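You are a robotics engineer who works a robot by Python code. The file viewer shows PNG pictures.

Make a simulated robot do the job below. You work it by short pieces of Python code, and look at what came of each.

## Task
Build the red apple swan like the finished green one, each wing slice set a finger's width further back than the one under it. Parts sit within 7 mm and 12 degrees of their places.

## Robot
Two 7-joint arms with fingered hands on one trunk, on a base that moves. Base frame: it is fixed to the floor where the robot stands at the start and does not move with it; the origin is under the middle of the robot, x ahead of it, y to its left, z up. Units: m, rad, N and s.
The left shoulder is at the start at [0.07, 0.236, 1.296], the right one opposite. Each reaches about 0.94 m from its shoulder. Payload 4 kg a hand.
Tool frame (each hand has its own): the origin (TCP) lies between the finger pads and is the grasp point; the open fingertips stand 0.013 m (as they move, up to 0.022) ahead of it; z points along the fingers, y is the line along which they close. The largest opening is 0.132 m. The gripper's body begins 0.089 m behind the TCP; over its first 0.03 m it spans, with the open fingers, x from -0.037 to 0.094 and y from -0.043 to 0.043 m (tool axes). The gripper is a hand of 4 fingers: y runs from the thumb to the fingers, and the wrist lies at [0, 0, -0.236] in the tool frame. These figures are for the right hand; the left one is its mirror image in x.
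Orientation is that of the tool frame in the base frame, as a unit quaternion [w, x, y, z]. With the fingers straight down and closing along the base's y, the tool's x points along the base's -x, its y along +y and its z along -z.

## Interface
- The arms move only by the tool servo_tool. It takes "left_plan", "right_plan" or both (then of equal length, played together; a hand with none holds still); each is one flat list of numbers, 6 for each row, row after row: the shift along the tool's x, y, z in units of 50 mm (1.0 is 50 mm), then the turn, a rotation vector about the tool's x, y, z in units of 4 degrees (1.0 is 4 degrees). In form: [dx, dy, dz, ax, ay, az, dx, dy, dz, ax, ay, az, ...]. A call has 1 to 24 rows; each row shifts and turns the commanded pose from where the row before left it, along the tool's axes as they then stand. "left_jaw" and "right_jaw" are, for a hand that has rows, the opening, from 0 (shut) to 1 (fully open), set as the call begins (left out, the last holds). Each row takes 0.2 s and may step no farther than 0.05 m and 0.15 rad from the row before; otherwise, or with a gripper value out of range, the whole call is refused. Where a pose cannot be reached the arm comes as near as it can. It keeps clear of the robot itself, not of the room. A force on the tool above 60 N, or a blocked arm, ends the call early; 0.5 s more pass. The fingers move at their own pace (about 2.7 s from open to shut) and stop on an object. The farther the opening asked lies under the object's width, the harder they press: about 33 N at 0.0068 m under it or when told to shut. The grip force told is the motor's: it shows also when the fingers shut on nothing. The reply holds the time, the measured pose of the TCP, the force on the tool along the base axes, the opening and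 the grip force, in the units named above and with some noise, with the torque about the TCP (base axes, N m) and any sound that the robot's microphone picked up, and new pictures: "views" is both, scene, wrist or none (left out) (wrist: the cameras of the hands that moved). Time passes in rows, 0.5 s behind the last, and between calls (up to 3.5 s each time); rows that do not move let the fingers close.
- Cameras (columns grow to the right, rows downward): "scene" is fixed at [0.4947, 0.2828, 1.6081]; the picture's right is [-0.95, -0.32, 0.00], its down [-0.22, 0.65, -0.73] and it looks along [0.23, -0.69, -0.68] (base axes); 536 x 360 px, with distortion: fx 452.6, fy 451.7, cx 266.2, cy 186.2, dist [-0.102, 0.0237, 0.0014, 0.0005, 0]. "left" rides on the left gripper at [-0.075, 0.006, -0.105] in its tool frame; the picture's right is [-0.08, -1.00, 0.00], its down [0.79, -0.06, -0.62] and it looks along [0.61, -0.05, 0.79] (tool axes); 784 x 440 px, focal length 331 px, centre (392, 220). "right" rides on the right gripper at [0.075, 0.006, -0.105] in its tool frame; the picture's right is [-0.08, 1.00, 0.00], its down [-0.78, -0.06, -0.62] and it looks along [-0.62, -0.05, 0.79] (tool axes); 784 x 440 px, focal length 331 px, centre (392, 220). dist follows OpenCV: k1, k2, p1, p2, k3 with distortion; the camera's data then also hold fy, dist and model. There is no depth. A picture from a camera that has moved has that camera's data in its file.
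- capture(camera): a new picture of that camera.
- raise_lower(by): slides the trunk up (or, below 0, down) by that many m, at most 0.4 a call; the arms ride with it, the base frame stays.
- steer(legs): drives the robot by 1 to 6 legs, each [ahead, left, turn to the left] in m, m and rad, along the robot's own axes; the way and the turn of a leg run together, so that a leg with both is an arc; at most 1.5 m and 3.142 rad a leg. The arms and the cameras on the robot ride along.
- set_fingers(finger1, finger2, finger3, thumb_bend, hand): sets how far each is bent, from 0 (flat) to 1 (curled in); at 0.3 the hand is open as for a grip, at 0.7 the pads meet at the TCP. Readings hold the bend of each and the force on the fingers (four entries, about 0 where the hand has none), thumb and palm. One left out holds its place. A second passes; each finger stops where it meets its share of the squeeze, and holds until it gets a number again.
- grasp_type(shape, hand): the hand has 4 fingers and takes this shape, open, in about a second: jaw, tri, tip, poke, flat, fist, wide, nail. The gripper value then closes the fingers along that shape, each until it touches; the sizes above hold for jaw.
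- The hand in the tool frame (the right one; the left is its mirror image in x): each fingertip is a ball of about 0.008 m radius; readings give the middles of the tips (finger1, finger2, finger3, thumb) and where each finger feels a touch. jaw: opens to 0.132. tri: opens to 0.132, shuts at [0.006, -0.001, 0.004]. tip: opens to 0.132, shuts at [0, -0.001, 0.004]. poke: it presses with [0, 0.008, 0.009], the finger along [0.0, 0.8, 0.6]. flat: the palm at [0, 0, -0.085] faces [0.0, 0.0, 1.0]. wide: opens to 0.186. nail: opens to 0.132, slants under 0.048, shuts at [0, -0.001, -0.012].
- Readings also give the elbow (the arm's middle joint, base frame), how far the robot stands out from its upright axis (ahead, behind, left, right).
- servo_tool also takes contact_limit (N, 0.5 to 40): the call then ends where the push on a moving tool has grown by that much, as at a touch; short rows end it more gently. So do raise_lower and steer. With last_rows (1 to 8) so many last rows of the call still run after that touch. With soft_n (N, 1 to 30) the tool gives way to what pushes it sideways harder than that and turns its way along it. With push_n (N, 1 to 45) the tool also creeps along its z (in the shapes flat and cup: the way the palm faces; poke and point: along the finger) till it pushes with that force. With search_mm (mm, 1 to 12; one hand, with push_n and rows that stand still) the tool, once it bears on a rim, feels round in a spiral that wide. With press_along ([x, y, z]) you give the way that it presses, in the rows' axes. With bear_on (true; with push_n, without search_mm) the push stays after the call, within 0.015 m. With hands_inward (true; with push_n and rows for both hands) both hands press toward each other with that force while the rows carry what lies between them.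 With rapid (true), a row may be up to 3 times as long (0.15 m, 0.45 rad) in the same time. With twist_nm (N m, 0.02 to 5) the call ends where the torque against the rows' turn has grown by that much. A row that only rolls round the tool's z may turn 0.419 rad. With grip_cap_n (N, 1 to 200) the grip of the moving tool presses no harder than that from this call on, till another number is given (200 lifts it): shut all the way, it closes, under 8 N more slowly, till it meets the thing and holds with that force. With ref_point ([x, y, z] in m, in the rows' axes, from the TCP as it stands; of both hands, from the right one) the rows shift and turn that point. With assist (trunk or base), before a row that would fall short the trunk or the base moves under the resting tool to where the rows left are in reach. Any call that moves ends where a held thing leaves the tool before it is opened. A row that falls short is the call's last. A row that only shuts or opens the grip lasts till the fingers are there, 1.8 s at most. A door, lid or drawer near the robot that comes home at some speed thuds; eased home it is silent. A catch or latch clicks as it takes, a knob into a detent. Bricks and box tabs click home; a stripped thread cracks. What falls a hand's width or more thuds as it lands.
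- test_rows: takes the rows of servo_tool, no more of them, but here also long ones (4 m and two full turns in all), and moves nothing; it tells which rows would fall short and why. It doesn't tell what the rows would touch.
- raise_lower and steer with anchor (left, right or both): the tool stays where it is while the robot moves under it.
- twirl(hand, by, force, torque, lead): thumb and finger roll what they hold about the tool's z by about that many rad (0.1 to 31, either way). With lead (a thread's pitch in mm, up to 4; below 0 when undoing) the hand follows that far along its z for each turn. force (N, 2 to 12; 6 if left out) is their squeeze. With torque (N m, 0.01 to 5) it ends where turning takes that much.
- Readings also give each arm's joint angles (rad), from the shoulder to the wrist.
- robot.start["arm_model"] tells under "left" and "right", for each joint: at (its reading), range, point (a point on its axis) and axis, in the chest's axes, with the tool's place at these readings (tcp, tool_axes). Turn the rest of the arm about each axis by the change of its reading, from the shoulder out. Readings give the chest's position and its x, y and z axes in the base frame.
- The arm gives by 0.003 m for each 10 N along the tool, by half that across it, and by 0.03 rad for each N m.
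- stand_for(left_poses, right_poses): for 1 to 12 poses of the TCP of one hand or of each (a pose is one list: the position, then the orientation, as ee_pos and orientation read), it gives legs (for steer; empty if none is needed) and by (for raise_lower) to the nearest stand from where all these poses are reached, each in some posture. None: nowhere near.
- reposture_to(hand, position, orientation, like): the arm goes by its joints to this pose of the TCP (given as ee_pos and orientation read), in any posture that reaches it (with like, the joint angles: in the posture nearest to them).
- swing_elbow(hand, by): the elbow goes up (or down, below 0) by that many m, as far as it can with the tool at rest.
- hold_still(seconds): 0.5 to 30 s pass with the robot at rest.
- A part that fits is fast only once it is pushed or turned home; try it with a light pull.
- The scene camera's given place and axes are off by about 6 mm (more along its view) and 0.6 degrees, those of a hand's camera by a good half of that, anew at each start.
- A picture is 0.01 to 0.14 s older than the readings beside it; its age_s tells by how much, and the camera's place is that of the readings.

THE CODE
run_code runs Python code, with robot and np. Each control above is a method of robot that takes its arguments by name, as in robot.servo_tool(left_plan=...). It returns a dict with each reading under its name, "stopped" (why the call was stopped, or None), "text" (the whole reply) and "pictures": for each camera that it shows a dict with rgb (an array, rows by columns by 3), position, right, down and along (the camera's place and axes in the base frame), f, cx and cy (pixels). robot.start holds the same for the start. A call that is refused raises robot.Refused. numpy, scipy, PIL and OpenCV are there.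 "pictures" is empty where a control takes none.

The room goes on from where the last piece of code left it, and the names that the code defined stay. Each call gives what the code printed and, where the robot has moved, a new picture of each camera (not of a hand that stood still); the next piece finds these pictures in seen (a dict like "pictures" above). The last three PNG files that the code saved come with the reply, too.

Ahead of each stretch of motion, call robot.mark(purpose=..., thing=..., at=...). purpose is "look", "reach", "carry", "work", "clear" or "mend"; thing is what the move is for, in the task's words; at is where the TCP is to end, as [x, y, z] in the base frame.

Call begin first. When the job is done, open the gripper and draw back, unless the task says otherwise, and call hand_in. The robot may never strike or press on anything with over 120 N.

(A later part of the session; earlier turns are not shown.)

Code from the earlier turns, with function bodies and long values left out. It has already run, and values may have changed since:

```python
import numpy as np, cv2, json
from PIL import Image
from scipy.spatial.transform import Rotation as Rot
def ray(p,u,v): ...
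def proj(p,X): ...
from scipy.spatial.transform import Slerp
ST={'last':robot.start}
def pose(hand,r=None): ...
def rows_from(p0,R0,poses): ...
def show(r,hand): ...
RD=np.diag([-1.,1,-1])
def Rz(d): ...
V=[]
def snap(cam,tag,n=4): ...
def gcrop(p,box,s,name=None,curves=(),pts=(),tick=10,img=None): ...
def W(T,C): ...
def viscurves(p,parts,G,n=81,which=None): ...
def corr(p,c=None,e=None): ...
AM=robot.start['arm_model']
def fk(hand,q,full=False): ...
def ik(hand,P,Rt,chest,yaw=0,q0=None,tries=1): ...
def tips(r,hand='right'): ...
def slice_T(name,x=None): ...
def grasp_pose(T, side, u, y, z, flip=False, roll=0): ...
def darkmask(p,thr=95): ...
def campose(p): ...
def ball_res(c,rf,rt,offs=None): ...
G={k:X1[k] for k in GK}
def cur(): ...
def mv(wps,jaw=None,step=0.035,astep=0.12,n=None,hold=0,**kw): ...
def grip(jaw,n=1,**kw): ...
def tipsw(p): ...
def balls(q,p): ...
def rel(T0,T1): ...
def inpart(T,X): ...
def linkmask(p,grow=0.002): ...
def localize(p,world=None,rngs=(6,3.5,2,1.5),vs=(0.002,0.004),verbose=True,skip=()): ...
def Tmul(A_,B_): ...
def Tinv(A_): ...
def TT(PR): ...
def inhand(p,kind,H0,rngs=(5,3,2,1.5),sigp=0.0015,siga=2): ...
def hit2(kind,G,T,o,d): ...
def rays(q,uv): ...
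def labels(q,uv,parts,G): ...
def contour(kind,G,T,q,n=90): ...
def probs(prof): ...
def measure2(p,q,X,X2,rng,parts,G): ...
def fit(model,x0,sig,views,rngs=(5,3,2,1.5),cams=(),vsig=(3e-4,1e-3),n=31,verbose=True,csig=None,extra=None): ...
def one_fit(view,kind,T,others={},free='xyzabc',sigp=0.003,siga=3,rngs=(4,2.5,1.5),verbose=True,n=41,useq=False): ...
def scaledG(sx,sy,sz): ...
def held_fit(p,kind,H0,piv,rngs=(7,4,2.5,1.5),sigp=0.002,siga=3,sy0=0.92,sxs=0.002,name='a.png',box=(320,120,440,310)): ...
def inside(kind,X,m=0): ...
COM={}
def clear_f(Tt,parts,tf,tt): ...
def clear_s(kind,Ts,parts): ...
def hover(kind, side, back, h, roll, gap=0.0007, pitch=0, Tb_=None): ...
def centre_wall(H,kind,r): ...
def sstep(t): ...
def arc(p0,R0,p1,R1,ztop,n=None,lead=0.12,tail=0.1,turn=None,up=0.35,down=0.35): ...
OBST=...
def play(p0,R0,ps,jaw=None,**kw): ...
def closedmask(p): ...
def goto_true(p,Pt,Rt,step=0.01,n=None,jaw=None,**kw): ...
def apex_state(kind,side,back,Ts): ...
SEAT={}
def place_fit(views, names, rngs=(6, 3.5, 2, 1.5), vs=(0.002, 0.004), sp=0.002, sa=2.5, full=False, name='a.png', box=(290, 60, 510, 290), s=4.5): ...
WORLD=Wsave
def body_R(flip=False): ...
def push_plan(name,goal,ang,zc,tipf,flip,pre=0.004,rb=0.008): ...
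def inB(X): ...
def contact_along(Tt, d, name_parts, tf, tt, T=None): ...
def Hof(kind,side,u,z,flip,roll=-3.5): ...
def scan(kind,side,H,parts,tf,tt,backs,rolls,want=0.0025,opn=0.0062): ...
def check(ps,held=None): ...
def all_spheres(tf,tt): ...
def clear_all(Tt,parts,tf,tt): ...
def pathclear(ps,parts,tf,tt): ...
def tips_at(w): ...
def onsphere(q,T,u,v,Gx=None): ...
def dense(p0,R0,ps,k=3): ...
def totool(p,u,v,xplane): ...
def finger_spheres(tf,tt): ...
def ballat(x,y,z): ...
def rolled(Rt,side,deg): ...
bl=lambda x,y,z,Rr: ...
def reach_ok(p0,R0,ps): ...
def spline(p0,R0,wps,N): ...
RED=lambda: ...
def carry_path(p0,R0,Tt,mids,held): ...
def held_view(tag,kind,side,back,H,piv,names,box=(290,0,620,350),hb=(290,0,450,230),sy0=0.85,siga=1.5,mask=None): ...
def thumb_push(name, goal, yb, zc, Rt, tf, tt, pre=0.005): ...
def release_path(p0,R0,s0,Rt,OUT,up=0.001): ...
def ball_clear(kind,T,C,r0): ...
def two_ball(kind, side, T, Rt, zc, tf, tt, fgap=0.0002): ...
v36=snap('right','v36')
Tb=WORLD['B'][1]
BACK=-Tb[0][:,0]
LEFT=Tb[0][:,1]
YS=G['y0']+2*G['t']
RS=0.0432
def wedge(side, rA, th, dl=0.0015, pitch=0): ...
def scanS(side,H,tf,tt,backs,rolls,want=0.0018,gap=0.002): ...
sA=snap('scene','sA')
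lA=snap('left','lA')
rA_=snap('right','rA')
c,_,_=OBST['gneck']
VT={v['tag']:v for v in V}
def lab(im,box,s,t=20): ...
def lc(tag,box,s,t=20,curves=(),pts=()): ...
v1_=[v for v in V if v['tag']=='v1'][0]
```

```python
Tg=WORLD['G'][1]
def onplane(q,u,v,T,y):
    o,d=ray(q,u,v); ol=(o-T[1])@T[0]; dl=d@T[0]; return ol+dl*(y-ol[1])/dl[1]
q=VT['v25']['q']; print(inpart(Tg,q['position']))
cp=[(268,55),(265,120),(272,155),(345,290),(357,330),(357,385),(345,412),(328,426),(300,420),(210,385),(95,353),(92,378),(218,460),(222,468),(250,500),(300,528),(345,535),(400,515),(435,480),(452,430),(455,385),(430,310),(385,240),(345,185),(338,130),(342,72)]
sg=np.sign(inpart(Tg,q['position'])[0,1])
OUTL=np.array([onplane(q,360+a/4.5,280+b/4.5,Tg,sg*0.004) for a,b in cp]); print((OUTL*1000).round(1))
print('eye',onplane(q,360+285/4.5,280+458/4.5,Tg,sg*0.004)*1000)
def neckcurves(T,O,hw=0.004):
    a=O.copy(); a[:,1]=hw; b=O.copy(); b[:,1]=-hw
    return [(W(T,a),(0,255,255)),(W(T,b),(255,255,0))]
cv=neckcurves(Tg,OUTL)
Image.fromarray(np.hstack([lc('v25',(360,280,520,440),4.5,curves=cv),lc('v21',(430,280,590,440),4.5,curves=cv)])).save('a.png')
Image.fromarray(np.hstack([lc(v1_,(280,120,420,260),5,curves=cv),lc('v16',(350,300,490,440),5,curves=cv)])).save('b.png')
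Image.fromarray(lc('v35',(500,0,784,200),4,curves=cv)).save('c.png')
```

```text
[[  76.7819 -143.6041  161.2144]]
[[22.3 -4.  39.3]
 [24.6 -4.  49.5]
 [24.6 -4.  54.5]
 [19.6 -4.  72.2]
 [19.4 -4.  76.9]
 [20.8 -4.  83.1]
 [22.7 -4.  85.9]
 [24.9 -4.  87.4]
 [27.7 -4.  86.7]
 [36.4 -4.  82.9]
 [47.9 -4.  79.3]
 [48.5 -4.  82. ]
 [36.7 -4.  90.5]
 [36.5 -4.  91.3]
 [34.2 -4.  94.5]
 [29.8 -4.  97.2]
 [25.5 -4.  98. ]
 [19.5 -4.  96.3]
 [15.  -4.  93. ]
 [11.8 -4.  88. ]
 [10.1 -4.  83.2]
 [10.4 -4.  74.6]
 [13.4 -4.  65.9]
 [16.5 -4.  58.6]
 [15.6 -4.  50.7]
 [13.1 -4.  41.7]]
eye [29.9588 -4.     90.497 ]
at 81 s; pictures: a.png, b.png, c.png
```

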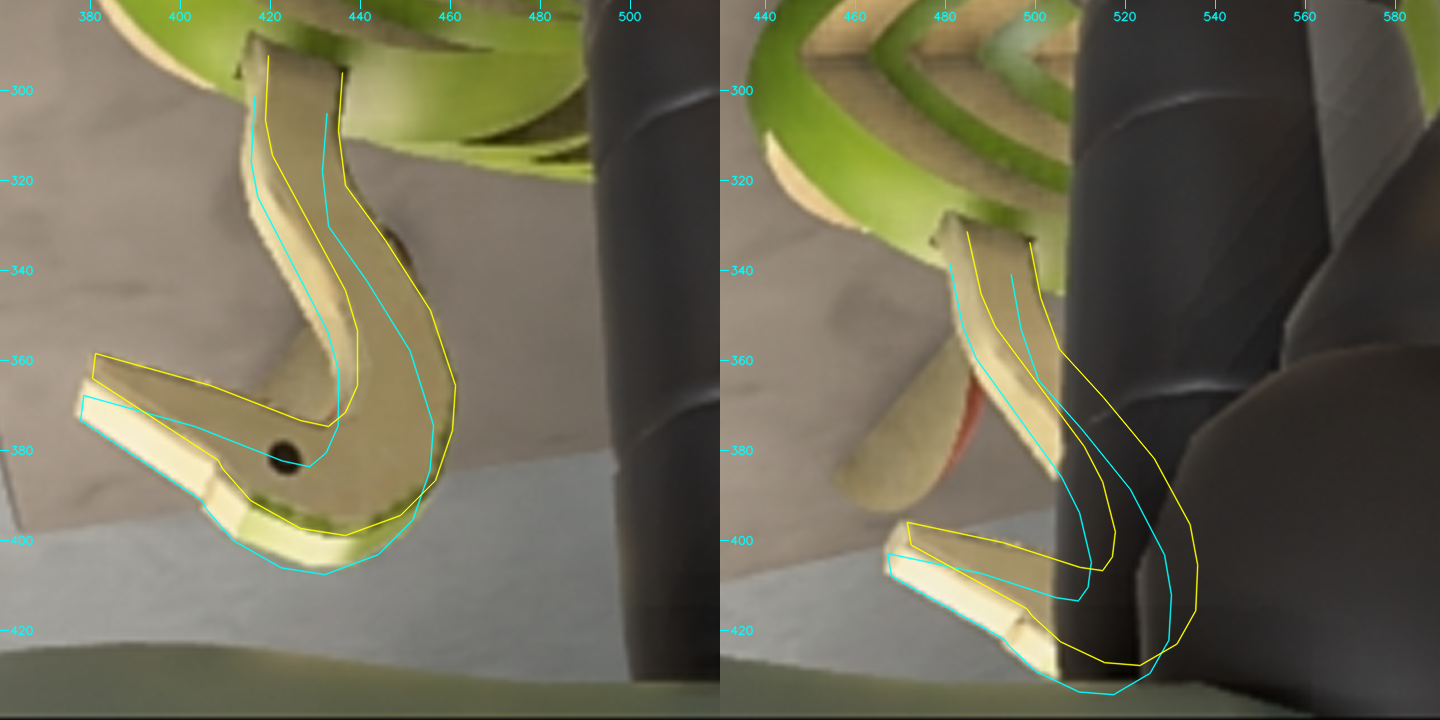

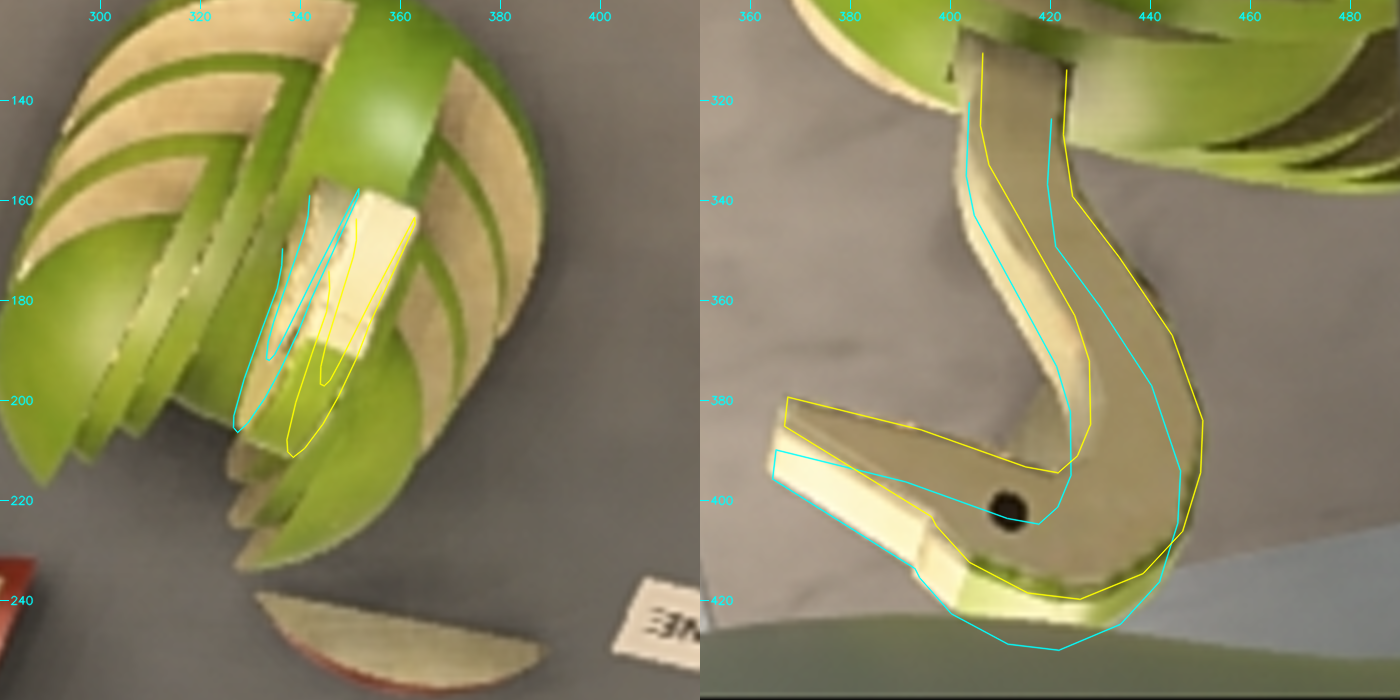

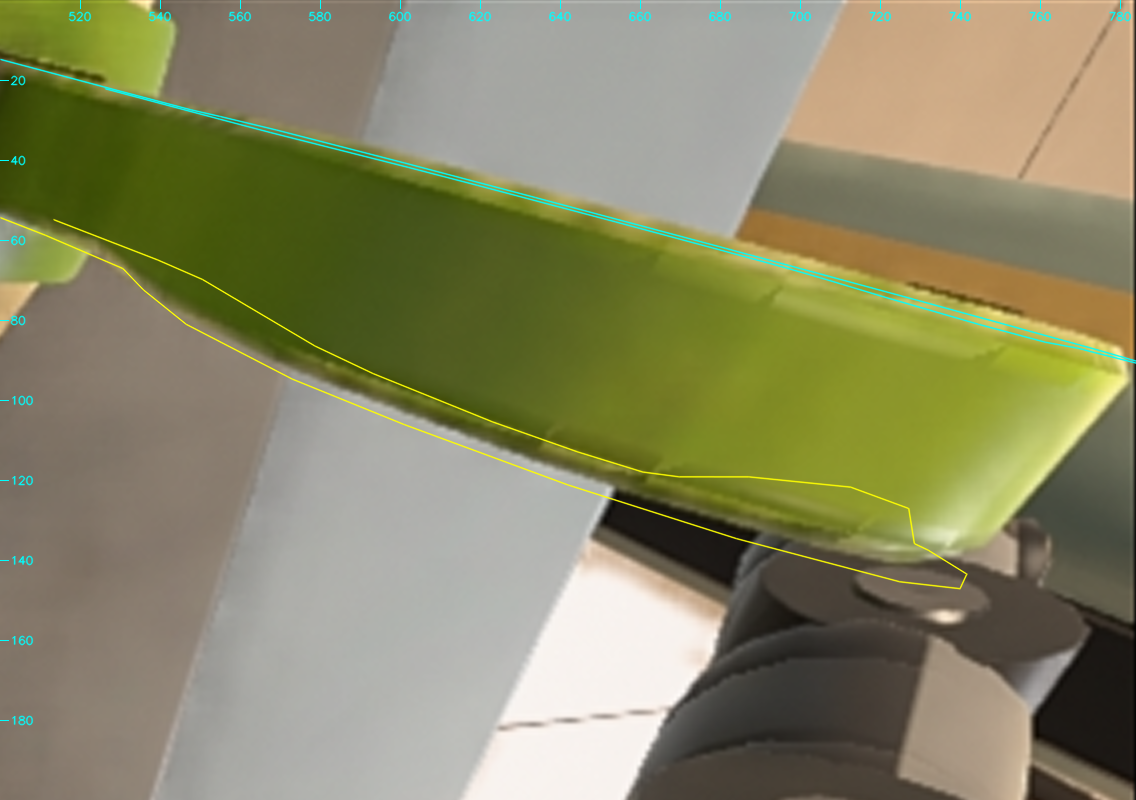

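```python
from scipy.spatial import cKDTree
def dens(O,st=0.0015):
    out=[]
    for a,b in zip(O[:-1],O[1:]):
        n=max(2,int(np.linalg.norm(b-a)/st)); out+=list(np.linspace(a,b,n))
    return np.array(out)
NO=dens(OUTL); NPTS=np.vstack([NO*[1,0,1]+[0,y,0] for y in(-0.004,0,0.004)])
GN=W(Tg,NPTS)
def boxd(L,lo,hi): 
    d=np.maximum(np.maximum(lo-L,L-hi),0); return np.linalg.norm(d,axis=1).min()
def neck_clear(Tt,cloud,tf,tt):
    L=(cloud-Tt[1])@Tt[0]; C,rr=all_spheres(tf,tt)
    d1=(cKDTree(L).query(C)[0]-rr).min()
    d2=boxd(L,np.array([-0.04,-0.046,-0.25]),np.array([0.094,0.046,-0.087]))
    return round(d1*1000,1),round(d2*1000,1)
def psi(Rm): return np.degrees(np.arctan2(-Rm[1,0],-Rm[0,0]))
SEAT['Sf']=('S',-1,0.036); SEAT['Sn']=('S',1,0.036)
for nm in ('S1','S2'):
  for side in (1,-1):
    for pitch in (0,):
        HS,tfS,ttS=wedge(side,0.0333,18,pitch=pitch)
        Tt=Tmul(WORLD[nm][1],Tinv(HS)); oth={k:v for k,v in WORLD.items() if k!=nm}
        C,rr=all_spheres(*tips_at(0.012)); low=(W(Tt,C)[:,2]-rr).min()-Tb[1][2]
        C,rr=all_spheres(tfS,ttS); low2=(W(Tt,C)[:,2]-rr).min()-Tb[1][2]
        Tp=Tmul(hover('S',side,0.039,0.015,15,gap=0.002),Tinv(HS))
        print(nm,side,'psi %.0f'%psi(Tt[0]),'neck',neck_clear(Tt,GN,*tips_at(0.012)),'parts',clear_all(Tt,oth,*tips_at(0.012)),'board %.1f %.1f'%(low*1e3,low2*1e3),'| place psi %.0f'%psi(Tp[0]),neck_clear(Tp,GN,tfS,ttS),'w',np.linalg.norm(tfS-ttS)-0.0182)
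```

```text
tau 25.3 centres 18.4 mm wedge 55.9 deg; tool tilt 29.3
S1 1 psi -98 neck (np.float64(45.2), np.float64(17.8)) parts (0.0036, 'gS-1:30') board -0.6 2.7 | place psi 79 (np.float64(59.9), np.float64(48.6)) w 0.0002674818835407995
tau 25.3 centres 18.4 mm wedge 55.9 deg; tool tilt 29.3
S1 -1 psi -119 neck (np.float64(44.4), np.float64(8.2)) parts (-0.001, 'gS-1:28') board -0.6 2.7 | place psi -122 (np.float64(72.1), np.float64(62.0)) w 0.0002674818835407995
tau 25.3 centres 18.4 mm wedge 55.9 deg; tool tilt 29.3
S2 1 psi -123 neck (np.float64(78.3), np.float64(9.7)) parts (1, None) board -0.6 2.7 | place psi 79 (np.float64(59.9), np.float64(48.6)) w 0.0002674818835407995
tau 25.3 centres 18.4 mm wedge 55.9 deg; tool tilt 29.3
S2 -1 psi -144 neck (np.float64(94.9), np.float64(6.2)) parts (1, None) board -0.6 2.7 | place psi -122 (np.float64(72.1), np.float64(62.0)) w 0.0002674818835407995
at 81 s; pictures: none, as the robot has not moved
```

```python
import io,contextlib
def quiet(f,*a,**k):
    with contextlib.redirect_stdout(io.StringIO()): return f(*a,**k)
r=ST['last']; chest=np.array(r['chest position']) if 'chest position' in r else None; print([k for k in r.keys()][-14:])
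yaw=0.448; qn=np.array(r['right_joint angles'])
for nm,side in (('S1',-1),('S2',1)):
    for pitch in (-20,-10,0,10,20):
        HS,tfS,ttS=quiet(wedge,side,0.032,17,pitch=pitch)
        Tt=Tmul(WORLD[nm][1],Tinv(HS)); oth={k:v for k,v in WORLD.items() if k!=nm}
        lo=lambda tips:(lambda C,rr:(W(Tt,C)[:,2]-rr).min()-Tb[1][2])(*all_spheres(*tips))*1e3
        Tp=Tmul(hover('S',side,0.040,0.016,15,gap=0.002),Tinv(HS))
        m1=ik('right',Tt[1],Tt[0],np.array([0.1403,0.0003,1.2973]),yaw,qn,3); m2=ik('right',Tp[1],Tp[0],np.array([0.1403,0.0003,1.2973]),yaw,qn,3)
        print(nm,side,'pitch',pitch,'psi %.0f'%psi(Tt[0]),'neck',[float(x) for x in neck_clear(Tt,GN,*tips_at(0.008))],'parts',clear_all(Tt,oth,*tips_at(0.008)),'board %.1f %.1f'%(lo(tips_at(0.008)),lo((tfS,ttS))),'ik %.2f j7 %.2f'%(m1[2],m1[0][6]),'| place psi %.0f'%psi(Tp[0]),[float(x) for x in neck_clear(Tp,GN,tfS,ttS)],clear_all(Tp,RED(),tfS,ttS),'ik %.2f j7 %.2f'%(m2[2],m2[0][6]),'w %.1f'%((np.linalg.norm(tfS-ttS)-0.0182)*1e3))
print(AM['right']['range'])
```

```text
['right_grasp_force', 'right_shape', 'right_bend', 'right_finger forces', 'right_fingertips', 'right_joint angles', 'right_elbow', "right joints allow a turn about the tool's z of", 'trunk travel left (down, up)', 'robot x, y, heading', 'stands out', 'chest position', 'chest axes', 'pictures']
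S1 -1 pitch -20 psi -128 neck [57.3, 33.1] parts (0.006900000000000001, 'gS-1:25') board -0.3 1.6 ik 0.36 j7 0.72 | place psi -126 [74.8, 92.8] (0.003, 'Mf:16') ik 0.00 j7 3.00 w 1.6
S1 -1 pitch -10 psi -123 neck [51.1, 18.6] parts (0.004, 'gS-1:25') board -0.3 1.6 ik 0.27 j7 2.67 | place psi -123 [74.8, 77.3] (0.003, 'Mf:16') ik 0.02 j7 0.47 w 1.6
S1 -1 pitch 0 psi -118 neck [45.6, 10.4] parts (-0.0001, 'gS-1:28') board -0.3 1.6 ik 0.42 j7 -0.45 | place psi -121 [71.5, 61.2] (0.003, 'Mf:16') ik 0.06 j7 2.95 w 1.6
S1 -1 pitch 10 psi -113 neck [41.5, 10.4] parts (-0.005, 'gS-1:29') board -0.3 1.6 ik 0.62 j7 2.08 | place psi -118 [63.9, 44.6] (0.003, 'Mf:16') ik 0.30 j7 2.70 w 1.6
S1 -1 pitch 20 psi -108 neck [39.0, 10.4] parts (-0.0105, 'gS-1:30') board -0.3 1.6 ik 0.67 j7 1.86 | place psi -116 [56.4, 27.7] (0.003, 'Mf:16') ik 0.44 j7 2.50 w 1.6
S2 1 pitch -20 psi -134 neck [57.5, 0.0] parts (1, None) board -0.3 1.6 ik 0.15 j7 2.85 | place psi 73 [39.8, 20.5] (0.004, 'Mn:16') ik 0.27 j7 -0.81 w 1.6
S2 1 pitch -10 psi -129 neck [67.6, 0.0] parts (1, None) board -0.3 1.6 ik 0.43 j7 2.52 | place psi 75 [51.5, 33.9] (0.004, 'Mn:16') ik 0.16 j7 -0.50 w 1.6
S2 1 pitch 0 psi -124 neck [79.9, 10.0] parts (1, None) board -0.3 1.6 ik 0.42 j7 2.30 | place psi 78 [60.7, 47.7] (0.004, 'Mn:16') ik 0.09 j7 -0.43 w 1.6
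S2 1 pitch 10 psi -119 neck [93.3, 28.7] parts (1, None) board -0.3 1.6 ik 0.47 j7 2.18 | place psi 80 [63.7, 62.4] (0.004, 'Mn:16') ik 0.18 j7 -0.44 w 1.6
S2 1 pitch 20 psi -114 neck [99.6, 51.0] parts (1, None) board -0.3 1.6 ik 0.56 j7 2.13 | place psi 83 [66.4, 78.0] (0.004, 'Mn:16') ik 0.13 j7 -0.33 w 1.6
[[-1.15192, 2.96706], [-0.40143, 2.56563], [-2.56563, 2.56563], [0.03491, 2.51327], [-1.46608, 1.46608], [-2.00713, 2.00713], [-3.00197, 3.00197]]
at 81 s; pictures: none, as the robot has not moved
```

```python
HS,tfS,ttS=wedge(-1,0.032,17,pitch=-8)
scanS(-1,HS,tfS,ttS,(0.038,0.041),(10,16,22))
Tg1=Tmul(WORLD['S1'][1],Tinv(HS)); print('grasp',Tg1[1],psi(Tg1[0]))
p0,R0=pose('right')
Tp=Tmul(hover('S',-1,0.039,0.016,16,gap=0.002),Tinv(HS))
mid=(np.array([0.62,-0.41,0.95]),Rz(-20)@RD)
ps=[(p0+BACK*0.006+[0,0,0.01],R0),(p0+BACK*0.006+[0,0,0.06],R0),mid,(Tg1[1]-Tg1[0][:,2]*0.05,Tg1[0]),TT(Tg1),(Tg1[1]+[0,0,0.06],Tg1[0]),(Tp[1]+[0,0,0.03],Tp[0]),TT(Tp)]
print(robot.test_rows(right_plan=rows_from(p0,R0,ps))['text'])
for d in (3,6,10,15):
    print(d,robot.test_rows(right_plan=rows_from(p0,R0,ps+[(Tp[1],Rz(-d)@Tp[0])]))['text'][:200])
```

```text
tau 24.6 centres 19.7 mm wedge 54.0 deg; tool tilt 29.4
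back 38.0 roll 10 h 17.5 comfall 16.3 lowest 14.1 (0.003, 'Mf:16') (0.0019, 'Mf:16')
back 38.0 roll 16 h 17.0 comfall 15.1 lowest 11.6 (0.003, 'Mf:16') (0.0019, 'Mf:16')
back 38.0 roll 22 h 16.5 comfall 13.7 lowest 9.2 (0.0032, 'Mf:16') (0.002, 'Mf:16')
back 41.0 roll 10 h 16.0 comfall 14.8 lowest 12.6 (0.003, 'Mf:16') (0.0019, 'Mf:16')
back 41.0 roll 16 h 15.5 comfall 13.6 lowest 10.1 (0.003, 'Mf:16') (0.0019, 'Mf:16')
back 41.0 roll 22 h 15.0 comfall 12.2 lowest 7.7 (0.0032, 'Mf:16') (0.002, 'Mf:16')
grasp [ 0.6451 -0.46    0.8526] -121.98006126135445
right hand would fall short: row 7 (row 7: joint 7 at its end (1 is at the shoulder); short by 0.019 m and 0.052 rad; another posture of the arm reaches the last pose; with assist the robot looks for a place from which the rows are in reach)
right fingertips at the last pose, as now bent (base frame): [[0.694, -0.404, 0.915], [0.609, -0.385, 0.884], [0.67, -0.442, 0.924], [0.584, -0.371, 0.879]]
3 right hand would fall short: row 7 (row 7: joint 7 at its end (1 is at the shoulder); short by 0.019 m and 0.052 rad; another posture of the arm reaches the last pose; with assist the robot looks for 
6 right hand would fall short: row 7, 9 (row 7: joint 7 at its end (1 is at the shoulder); short by 0.019 m and 0.052 rad; another posture of the arm reaches the last pose; with assist the robot looks f
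10 right hand would fall short: row 7, 9 (row 7: joint 7 at its end (1 is at the shoulder); short by 0.019 m and 0.052 rad; another posture of the arm reaches the last pose; with assist the robot looks f
15 right hand would fall short: row 7, 9 (row 7: joint 7 at its end (1 is at the shoulder); short by 0.019 m and 0.052 rad; another posture of the arm reaches the last pose; with assist the robot looks f
at 81 s; pictures: scene
```

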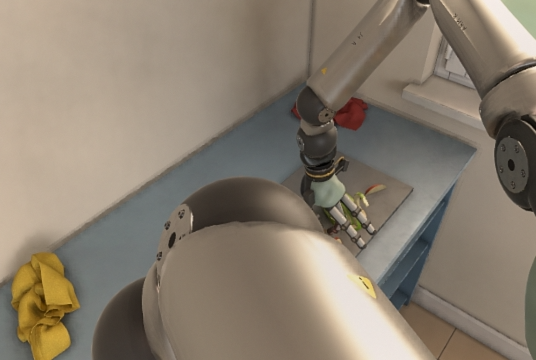

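```python
CH=np.array([0.1403,0.0003,1.2973])
for nm,side in (('S2',-1),('S1',1)):
    for pitch in (-10,-5,0,5,10,15):
        HS,tfS,ttS=quiet(wedge,side,0.032,17,pitch=pitch)
        Tt=Tmul(WORLD[nm][1],Tinv(HS)); oth={k:v for k,v in WORLD.items() if k!=nm}
        Tp=Tmul(hover('S',side,0.040,0.016,15,gap=0.002),Tinv(HS))
        m1=ik('right',Tt[1],Tt[0],CH,yaw,qn,4); m2=ik('right',Tp[1],Tp[0],CH,yaw,qn,4)
        print(nm,side,'pitch',pitch,'psi %.0f'%psi(Tt[0]),'neck',[float(x) for x in neck_clear(Tt,GN,*tips_at(0.008))],'parts',clear_all(Tt,oth,*tips_at(0.008)),'ik %.2f'%m1[2],m1[0].round(2),'| place psi %.0f'%psi(Tp[0]),[float(x) for x in neck_clear(Tp,GN,tfS,ttS)],'ik %.2f'%m2[2],m2[0].round(2))
```

```text
S2 -1 pitch -10 psi -148 neck [87.8, 0.0] parts (1, None) ik 0.44 [-0.37  0.37  0.37  2.07  0.5  -1.57  0.3 ] | place psi -123 [74.8, 77.3] ik 0.02 [ 0.01  0.36 -0.01  2.06  0.12 -1.99  0.47]
S2 -1 pitch -5 psi -145 neck [91.4, 0.0] parts (1, None) ik 0.44 [-0.28  0.19  0.48  2.08  0.65 -1.51 -0.07] | place psi -122 [73.4, 69.3] ik 0.06 [-0.02  0.3   0.06  2.09  0.2  -1.95  0.33]
S2 -1 pitch 0 psi -143 neck [95.2, 6.7] parts (1, None) ik 0.27 [ 0.65  1.7  -1.36  2.08 -0.7  -0.69  2.73] | place psi -121 [71.5, 61.2] ik 0.09 [-0.03  0.24  0.12  2.11  0.32 -1.92  0.15]
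S2 -1 pitch 5 psi -141 neck [99.0, 15.7] parts (1, None) ik 0.40 [ 0.66  1.76 -1.45  2.09 -0.48 -0.62  2.6 ] | place psi -119 [67.7, 53.0] ik 0.10 [-0.03  0.19  0.18  2.11  0.45 -1.91 -0.04]
S2 -1 pitch 10 psi -138 neck [102.8, 23.7] parts (1, None) ik 0.23 [ 1.43  0.11  2.05  2.03  1.17 -0.85 -2.77] | place psi -118 [63.9, 44.6] ik 0.30 [ 1.12  1.36 -1.44  2.07 -1.12 -0.39  2.7 ]
S2 -1 pitch 15 psi -136 neck [106.6, 32.5] parts (1, None) ik 0.44 [ 0.48  1.84 -1.47  2.07 -0.08 -0.45  2.43] | place psi -117 [60.1, 36.2] ik 0.41 [ 0.84  1.42 -1.17  2.08 -1.02 -0.35  2.59]
S1 1 pitch -10 psi -104 neck [50.4, 19.4] parts (0.0095, 'gM-1:30') ik 0.49 [ 0.62  1.25 -1.    1.92 -0.97 -0.79  2.12] | place psi 75 [51.5, 33.9] ik 0.16 [-0.99  2.26  0.3   1.89 -0.72  0.39 -0.5 ]
S1 1 pitch -5 psi -102 neck [48.4, 19.2] parts (0.006900000000000001, 'gS-1:30') ik 0.59 [ 0.49  1.3  -0.86  1.92 -0.88 -0.68  2.02] | place psi 77 [56.3, 40.7] ik 0.21 [ 1.71  1.1  -2.11  1.83 -1.26  0.18 -0.63]
S1 1 pitch 0 psi -99 neck [46.7, 19.2] parts (0.004200000000000001, 'gS-1:31') ik 0.61 [ 0.35  1.33 -0.74  1.9  -0.8  -0.56  1.93] | place psi 78 [60.7, 47.7] ik 0.20 [ 1.76  1.02 -2.19  1.84 -1.27  0.16 -0.57]
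S1 1 pitch 5 psi -97 neck [45.5, 19.2] parts (0.0011, 'gS-1:31') ik 0.64 [ 0.11  1.31 -0.47  1.88 -0.78 -0.46  1.84] | place psi 79 [62.3, 54.9] ik 0.11 [ 1.92 -0.29  2.44  1.91  0.7   0.36  0.27]
S1 1 pitch 10 psi -94 neck [44.6, 19.2] parts (-0.0019, 'gS-1:31') ik 0.67 [ 0.11  1.37 -0.52  1.85 -0.69 -0.31  1.82] | place psi 80 [63.7, 62.4] ik 0.18 [ 1.82  0.84 -2.32  1.84 -1.28  0.15 -0.44]
S1 1 pitch 15 psi -92 neck [44.3, 19.2] parts (-0.0050999999999999995, 'gS-1:31') ik 0.70 [ 0.16  1.41 -0.61  1.81 -0.61 -0.16  1.8 ] | place psi 81 [65.1, 70.1] ik 0.18 [ 1.84  0.74 -2.38  1.84 -1.29  0.16 -0.38]
at 81 s; pictures: none, as the robot has not moved
```

```python
HS,tfS,ttS=wedge(-1,0.032,17,pitch=11)
Tg2=Tmul(WORLD['S2'][1],Tinv(HS)); zt=Tg2[0][:,2]; print(Tg2[1],psi(Tg2[0]),zt)
p0,R0=v36['true']
def spl(p0,R0,wps,N,ds=0.035,da=0.13,w0=(0.55,),w1=(0.75,0.35)):
    from scipy.interpolate import PchipInterpolator
    P=np.array([p0]+[w[0] for w in wps]); Rs=Rot.from_matrix([R0]+[w[1] for w in wps])
    L=[w[2] if len(w)>2 else max(np.linalg.norm(P[i+1]-P[i])/ds,(Rs[i].inv()*Rs[i+1]).magnitude()/da) for i,w in enumerate(wps)]; s=np.r_[0,np.cumsum(L)]
    N=N or int(np.ceil(s[-1]+len(w0)+len(w1)-sum(w0)-sum(w1))); w=np.ones(N); w[:len(w0)]=w0; w[N-len(w1):]=w1
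    t=np.minimum(np.cumsum(w)/w.sum()*s[-1],s[-1]); f=PchipInterpolator(s,P); sl=Slerp(s,Rs)
    return [(f(x),sl(x).as_matrix()) for x in t]
def stats(p0,R0,ps):
    rw=np.array(rows_from(p0,R0,ps)).reshape(-1,6); print('rows',len(ps),'max',round(np.linalg.norm(rw[:,:3],axis=1).max()*0.05,4),round(np.linalg.norm(rw[:,3:],axis=1).max()*np.radians(4),3))
def neckpath(D,tips,cloud=None):
    c=np.array([neck_clear(TT(x),GN if cloud is None else cloud,*tips) for x in D]); print('neck min',c.min(0),c.argmin(0),len(D)); return c.min()
def blend(Ra,Rb,turn,s):
    rest=Rot.from_matrix(Rb@(Rz(turn)@Ra).T).as_rotvec()
    # tilt is blended in the tool frame, the turn about the vertical
    Ta=Rz(turn)@Ra; loc=Rot.from_matrix(Ta.T@Rb).as_rotvec()
    return lambda st,sl:Rz(turn*st)@Ra@Rot.from_rotvec(loc*sl).as_matrix()
turn=psi(Tg2[0])-psi(R0); bl=blend(R0,Tg2[0],turn,0); print(turn)
pre=Tg2[1]-zt*0.009
wps=[(p0+BACK*0.006+[0,0,0.010],R0,0.9),(p0+BACK*0.012+[0,0,0.036],bl(0.02,0),1.2),(np.array([0.586,-0.43,0.912]),bl(0.25,0.1)),(np.array([0.572,-0.49,0.915]),bl(0.55,0.3)),(np.array([0.53,-0.545,0.905]),bl(0.85,0.75)),(pre-zt*0.016,Tg2[0]),(pre,Tg2[0],1.0)]
ps=spl(p0,R0,wps,24,da=0.19); stats(p0,R0,ps); D=dense(p0,R0,ps)
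tp=tips_at(0.0107); neckpath(D,tp); pathclear(D,WORLD,*tp); check(D); print(reach_ok(p0,R0,ps))
print([round(float((W(TT(x),all_spheres(*tp)[0])[:,2]-all_spheres(*tp)[1]).min()-Tb[1][2])*1e3,1) for x in ps])
```

```text
tau 24.6 centres 19.7 mm wedge 54.0 deg; tool tilt 30.3
[ 0.4885 -0.5726  0.8526] -137.7891311905754 [ 0.4331 -0.2586 -0.8634]
-210.6376014634924
rows 24 max 0.0265 0.187
neck min [20.5 25.2] [2 0] 72
[(0.2, 'Mf:0'), (1.4, 'Mf:0'), (2.8, 'Mf:0'), (7.2, 'Mf:0'), (9.6, 'S2:0'), (8.4, 'S2:0'), (7.4, 'S2:0'), (6.4, 'S2:0')]
clearances {'neck': 0.084, 'gneck': 0.011}
True
[14.5, 34.0, 48.2, 53.9, 58.0, 60.7, 62.2, 62.9, 63.4, 63.9, 64.2, 64.3, 64.3, 63.7, 62.4, 60.6, 58.4, 55.7, 52.6, 46.0, 34.5, 21.7, 11.8, 6.8]
at 81 s; pictures: scene
```

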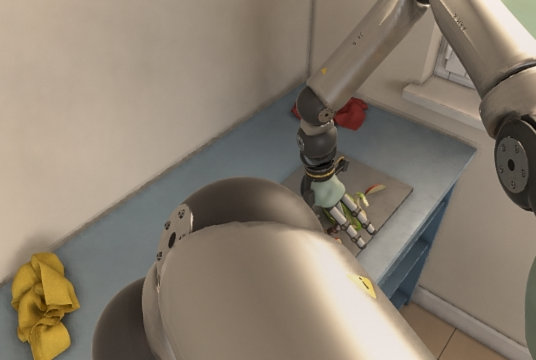

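```python
wps[0]=(p0+BACK*0.006+LEFT*0.0008+[0,0,0.009],R0,1.0)
ps=spl(p0,R0,wps,24,da=0.19); stats(p0,R0,ps); D=dense(p0,R0,ps)
c1=neckpath(D,tp); pathclear(D,WORLD,*tp)
if c1>12 and reach_ok(p0,R0,ps):
    robot.mark(purpose='reach',thing='small red wing slice',at=[float(x) for x in Tg2[1]])
    r=play(p0,R0,ps,rapid=True)
    v37=snap('right','v37'); v37['mask']=linkmask(v37,0)
    q=corr(v37); Image.fromarray(cv2.resize(v37['rgb'],None,fx=1.7,fy=1.7,interpolation=cv2.INTER_CUBIC)).save('c.png')
    gcrop(q,(300,100,480,330),5,'a.png',viscurves(q,[WORLD['S2']],G)+balls(q,v37))
    print(r['right_joint angles'])
```

```text
rows 24 max 0.0266 0.188
neck min [20.8 24.6] [3 0] 72
[(0.2, 'Mf:0'), (1.2, 'Mf:0'), (2.4, 'Mf:0'), (6.0, 'Mf:0'), (10.5, 'Mf:0'), (9.6, 'S2:0'), (8.4, 'S2:0'), (7.4, 'S2:0'), (6.4, 'S2:0')]
t 86.5 stop None pos [ 0.4865 -0.5697  0.862 ] q [0.203 0.906 0.333 0.165] F [-0.3, -0.5, 0.5] w 0.0107 gf 0.1 ff [0.0, 0.0, 0.0, 0.0, 0.1, 0.1]
  err mm [1.8576 0.5551 1.6462] deg [-0.238   0.1035  0.5722] bend [0.01, 0.67, 0.01, 0.67] tips [0.0001, 0.0133, 0.0051] [0.0004, -0.0149, 0.0034]
[0.962, 2.292, -2.304, 2.094, 0.157, -0.358, 2.323]
at 86 s; pictures: scene, right, c.png, a.png
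```

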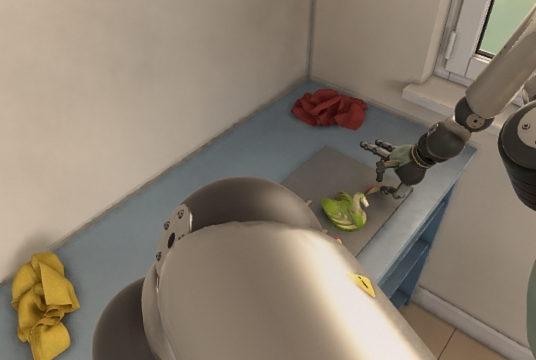

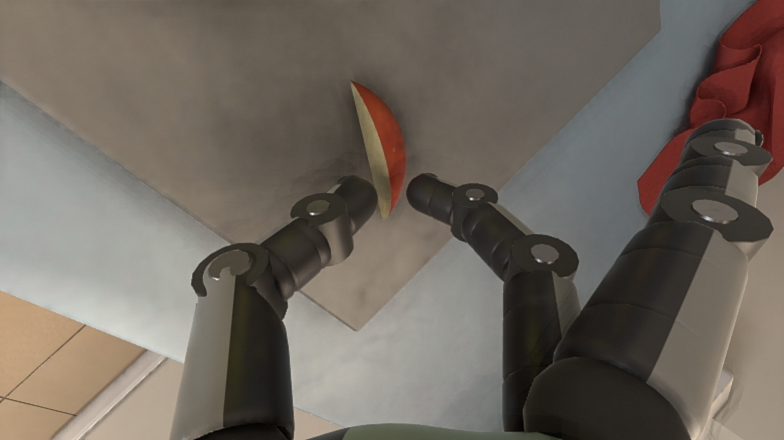

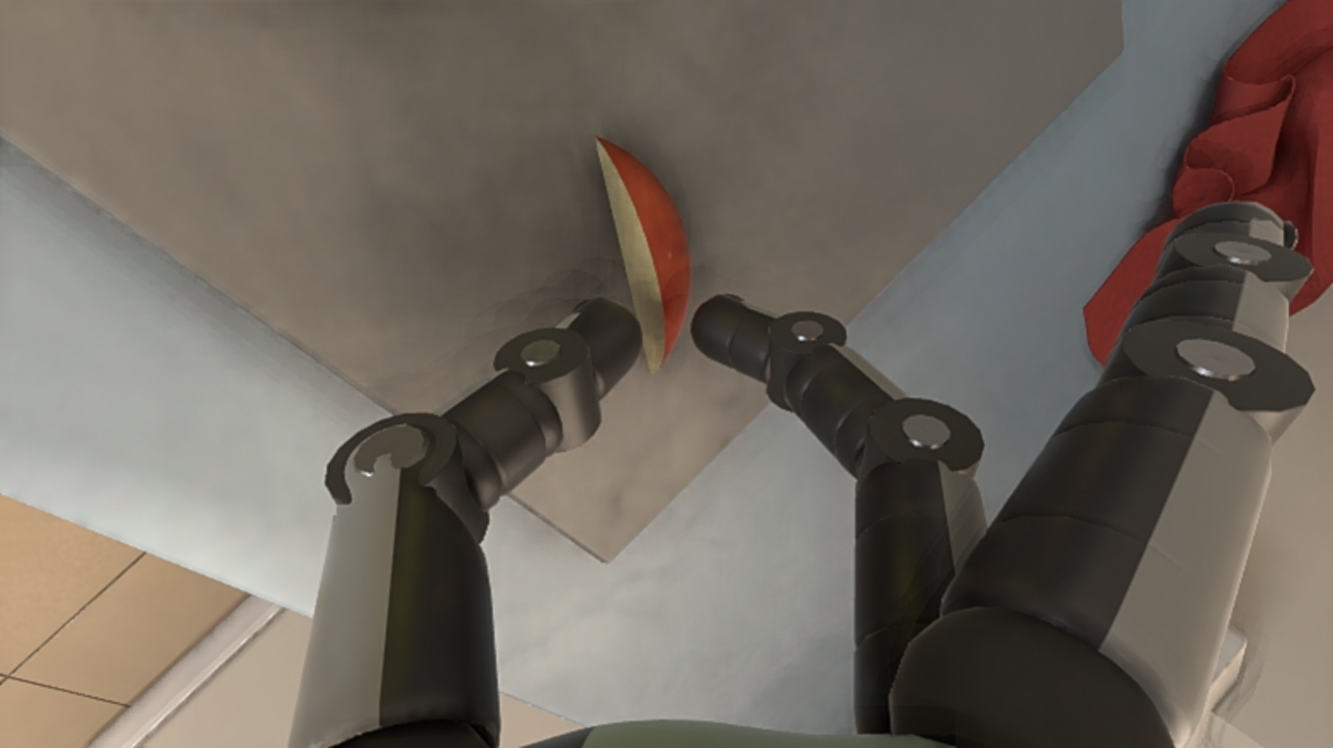

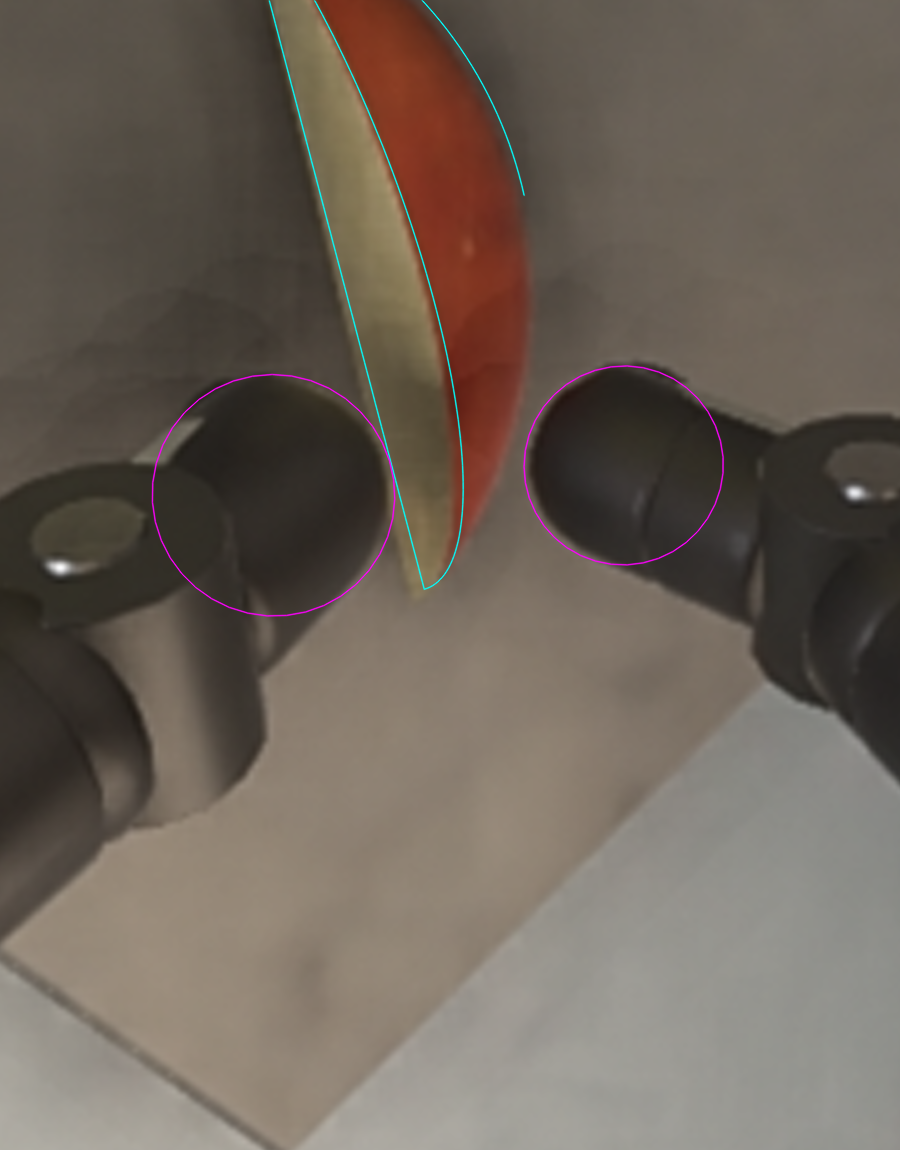

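```python
new=place_fit(v37,['S2'],sp=0.0015,sa=2,box=(320,70,450,240),s=6)
T2=new['S2'][1]; Tg2=Tmul(T2,Tinv(HS)); pt,Rt_=v37['true']
print('move in tool frame',rel((Rt_,pt),Tg2),'world',(Tg2[1]-pt)*1000)
C,rr=all_spheres(*tips_at(0.0107)); print('thumb above board now',((W((Rt_,pt),C)[:,2]-rr).min()-T2[1][2]-G['z0']-2*G['tz'])*1e3, 'slice base z',T2[1][2]+G['z0']+2*G['tz'],Tb[1][2])
```

```text
S2x=0.0004(0.0012), S2y=0.0000(0.0012), S2c=-1.7135(0.2939)
[('v37', 'S2', 92, 0.11)]
v37 true-ee [-0.7975  1.296  -0.1466]
S2 moved (array([-0.3715,  0.0531,  0.    ]), array([ 0.    ,  0.    , -1.7135]))
move in tool frame (array([-2.4815, -0.2584, 10.1435]), array([-0.078 , -0.9052,  2.0415])) world [ 2.4882 -4.1209 -9.2705]
thumb above board now 8.23872718793881 slice base z 0.8330423002536393 0.8330423002536392
at 86 s; pictures: a.png
```

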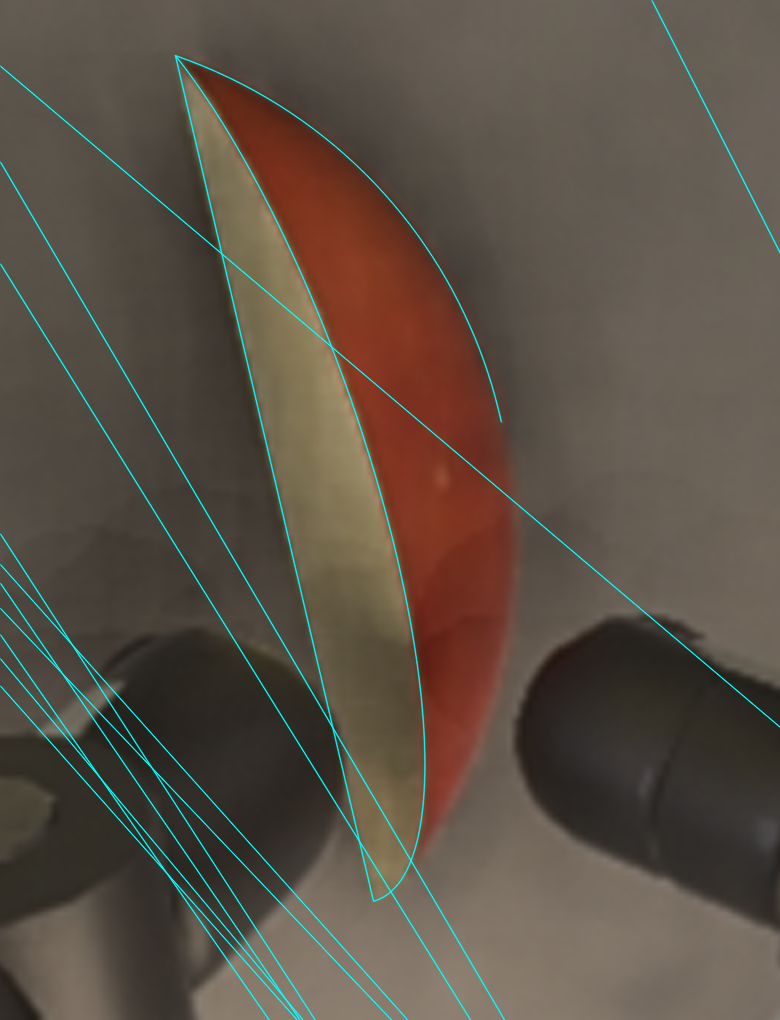

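```python
WORLD.update(new)
r=goto_true(v37,Tg2[1],Tg2[0],n=3,jaw=0.0075/0.132)
r=robot.servo_tool(right_plan=[0.]*6*3,right_jaw=0.0,grip_cap_n=3.5); ST['last']=r; show(r,'right'); print(r['right_fingertips'],r['right_bend'])
v38=snap('right','v38'); v38['mask']=linkmask(v38,0)
PIVS=lambda side:np.array([-side*0.0094,0.022,0.0306])
H2,im=held_fit(v38,'S',HS,PIVS(-1),sy0=0.9,box=(330,80,440,270))
print(r['text'][r['text'].find('right_ee_pos'):][:900])
```

```text
t 87.5 stop None pos [ 0.4873 -0.572   0.8543] q [0.206 0.913 0.314 0.159] F [-0.3, 1.0, 3.3] w 0.0066 gf 0.0 ff [0.0, 0.0, 0.1, 0.0, 2.9, 0.1]
  rows 3 step err mm [-1.6882  1.8209  1.5705] tips [-0.0001, 0.0118, 0.0053] [-0.0008, -0.0114, 0.0029]
t 88.9 stop None pos [ 0.4874 -0.5721  0.8539] q [0.206 0.913 0.314 0.159] F [-0.5, -0.2, 1.0] w 0.0001 gf 3.0 ff [0.1, 4.0, 0.0, 0.1, 3.4, 0.0]
[[0.023, 0.0908, -0.0037], [0.0003, 0.0089, 0.0058], [-0.023, 0.0909, -0.0043], [0.0003, -0.008, 0.0035]] [0.13, 0.69, 0.13, 0.7]
x=-0.0001(0.0003), y=0.0011(0.0004), z=0.0004(0.0009), a=5.0938(0.3419), b=1.3955(1.6636), c=-0.7955(0.4158), sx=1.0000(0.0020), sy=0.8924(0.0109)
[('v38', 'it', 74, 0.11)]
tips [[11.5, 29.4, 36.8], [9.7, 13.1, 32.1]] rot in tool [-5.0398  1.573   0.8083]
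right_ee_pos: [0.4874, -0.5721, 0.8539]
right_orientation: [0.206, 0.913, 0.314, 0.159]
right_contact_force: [-0.5, -0.2, 1.0]
right_mean force: [-0.22, 0.1, 1.75]
right_ft_torque: [-0.01, 0.0, 0.03]
right_grip_width: 0.0001
right_grasp_force: 3.0
right_shape: tip
right_bend: [0.13, 0.69, 0.13, 0.7]
right_finger forces: [0.1, 4.0, 0.0, 0.1, 3.4, 0.0]
right_fingertips: [[0.023, 0.0908, -0.0037], [0.0003, 0.0089, 0.0058], [-0.023, 0.0909, -0.0043], [0.0003, -0.008, 0.0035]]
right_touch: [-, [0.0003, 0.0034, 0.0075], -, [0.0013, -0.0018, 0.0072]]
right_joint angles: [0.984, 2.267, -2.314, 2.072, 0.138, -0.382, 2.372]
right_elbow: [0.2596, -0.5102, 1.3965]
right joints allow a turn about the tool's z of: [0.873, -5.76]
trunk travel left (down, up): [-0.777, 0.163]
robot x, y, heading: [0.1372, 0.0019, 0.448]
stands out: [0.586, 0.288, 0.309, 0.766]
chest position: [0.1382, -0.0005, 1.2986]
c
at 89 s; pictures: scene, right, a.png
```

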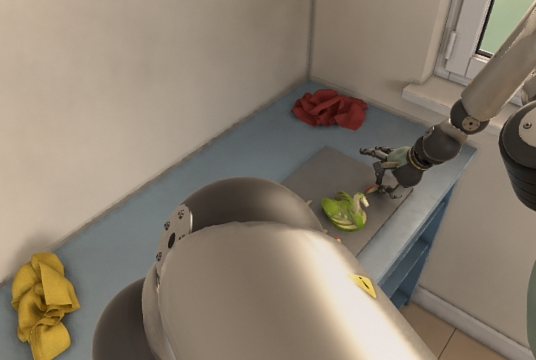

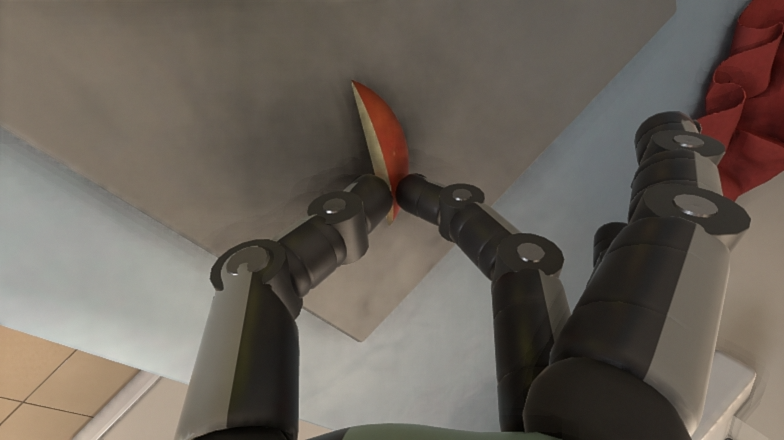

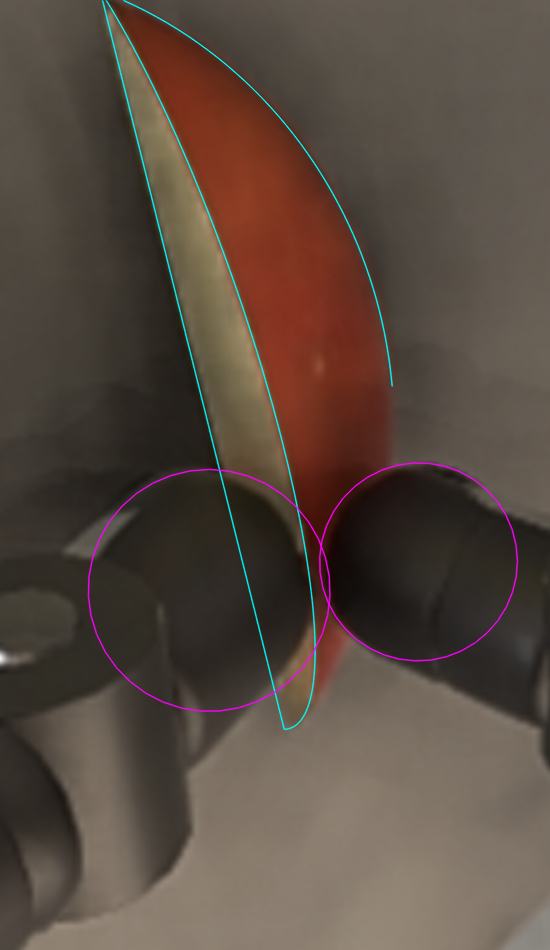

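```python
Tpl=Tmul(hover('S',-1,0.039,0.017,15,gap=0.002),Tinv(HS))
robot.mark(purpose='carry',thing='small red wing slice',at=[float(x) for x in Tpl[1]])
p0,R0=pose('right')
r=play(p0,R0,[(p0+[0,0,z],R0) for z in (0.003,0.008,0.012)])
print(r['right_touch'])
v39=snap('right','v39'); v39['mask']=linkmask(v39,0)
H3,im=held_fit(v39,'S',H2,PIVS(-1),sy0=0.89,siga=5,box=(330,60,440,270))
print(rel(H2,H3))
```

```text
t 90.2 stop stopped in row 3 (right hand): the held thing left the tool; the commanded pose is now the measured one pos [ 0.4874 -0.5733  0.8649] q [0.206 0.913 0.314 0.159] F [-0.1, 0.2, 0.2] w 0.0001 gf 3.0 ff [0.0, 0.1, 0.1, 0.0, 0.0, 0.0]
  err mm [ 0.  -1.2 -1. ] deg [0. 0. 0.] bend [0.14, 0.71, 0.14, 0.71] tips [0.0002, 0.0055, 0.0036] [0.0003, -0.0069, 0.0026]
Traceback (most recent call last):
  File "code91", line 5, in <module>
    print(r['right_touch'])
          ~^^^^^^^^^^^^^^^
KeyError: 'right_touch'
at 90 s; pictures: scene, right
```

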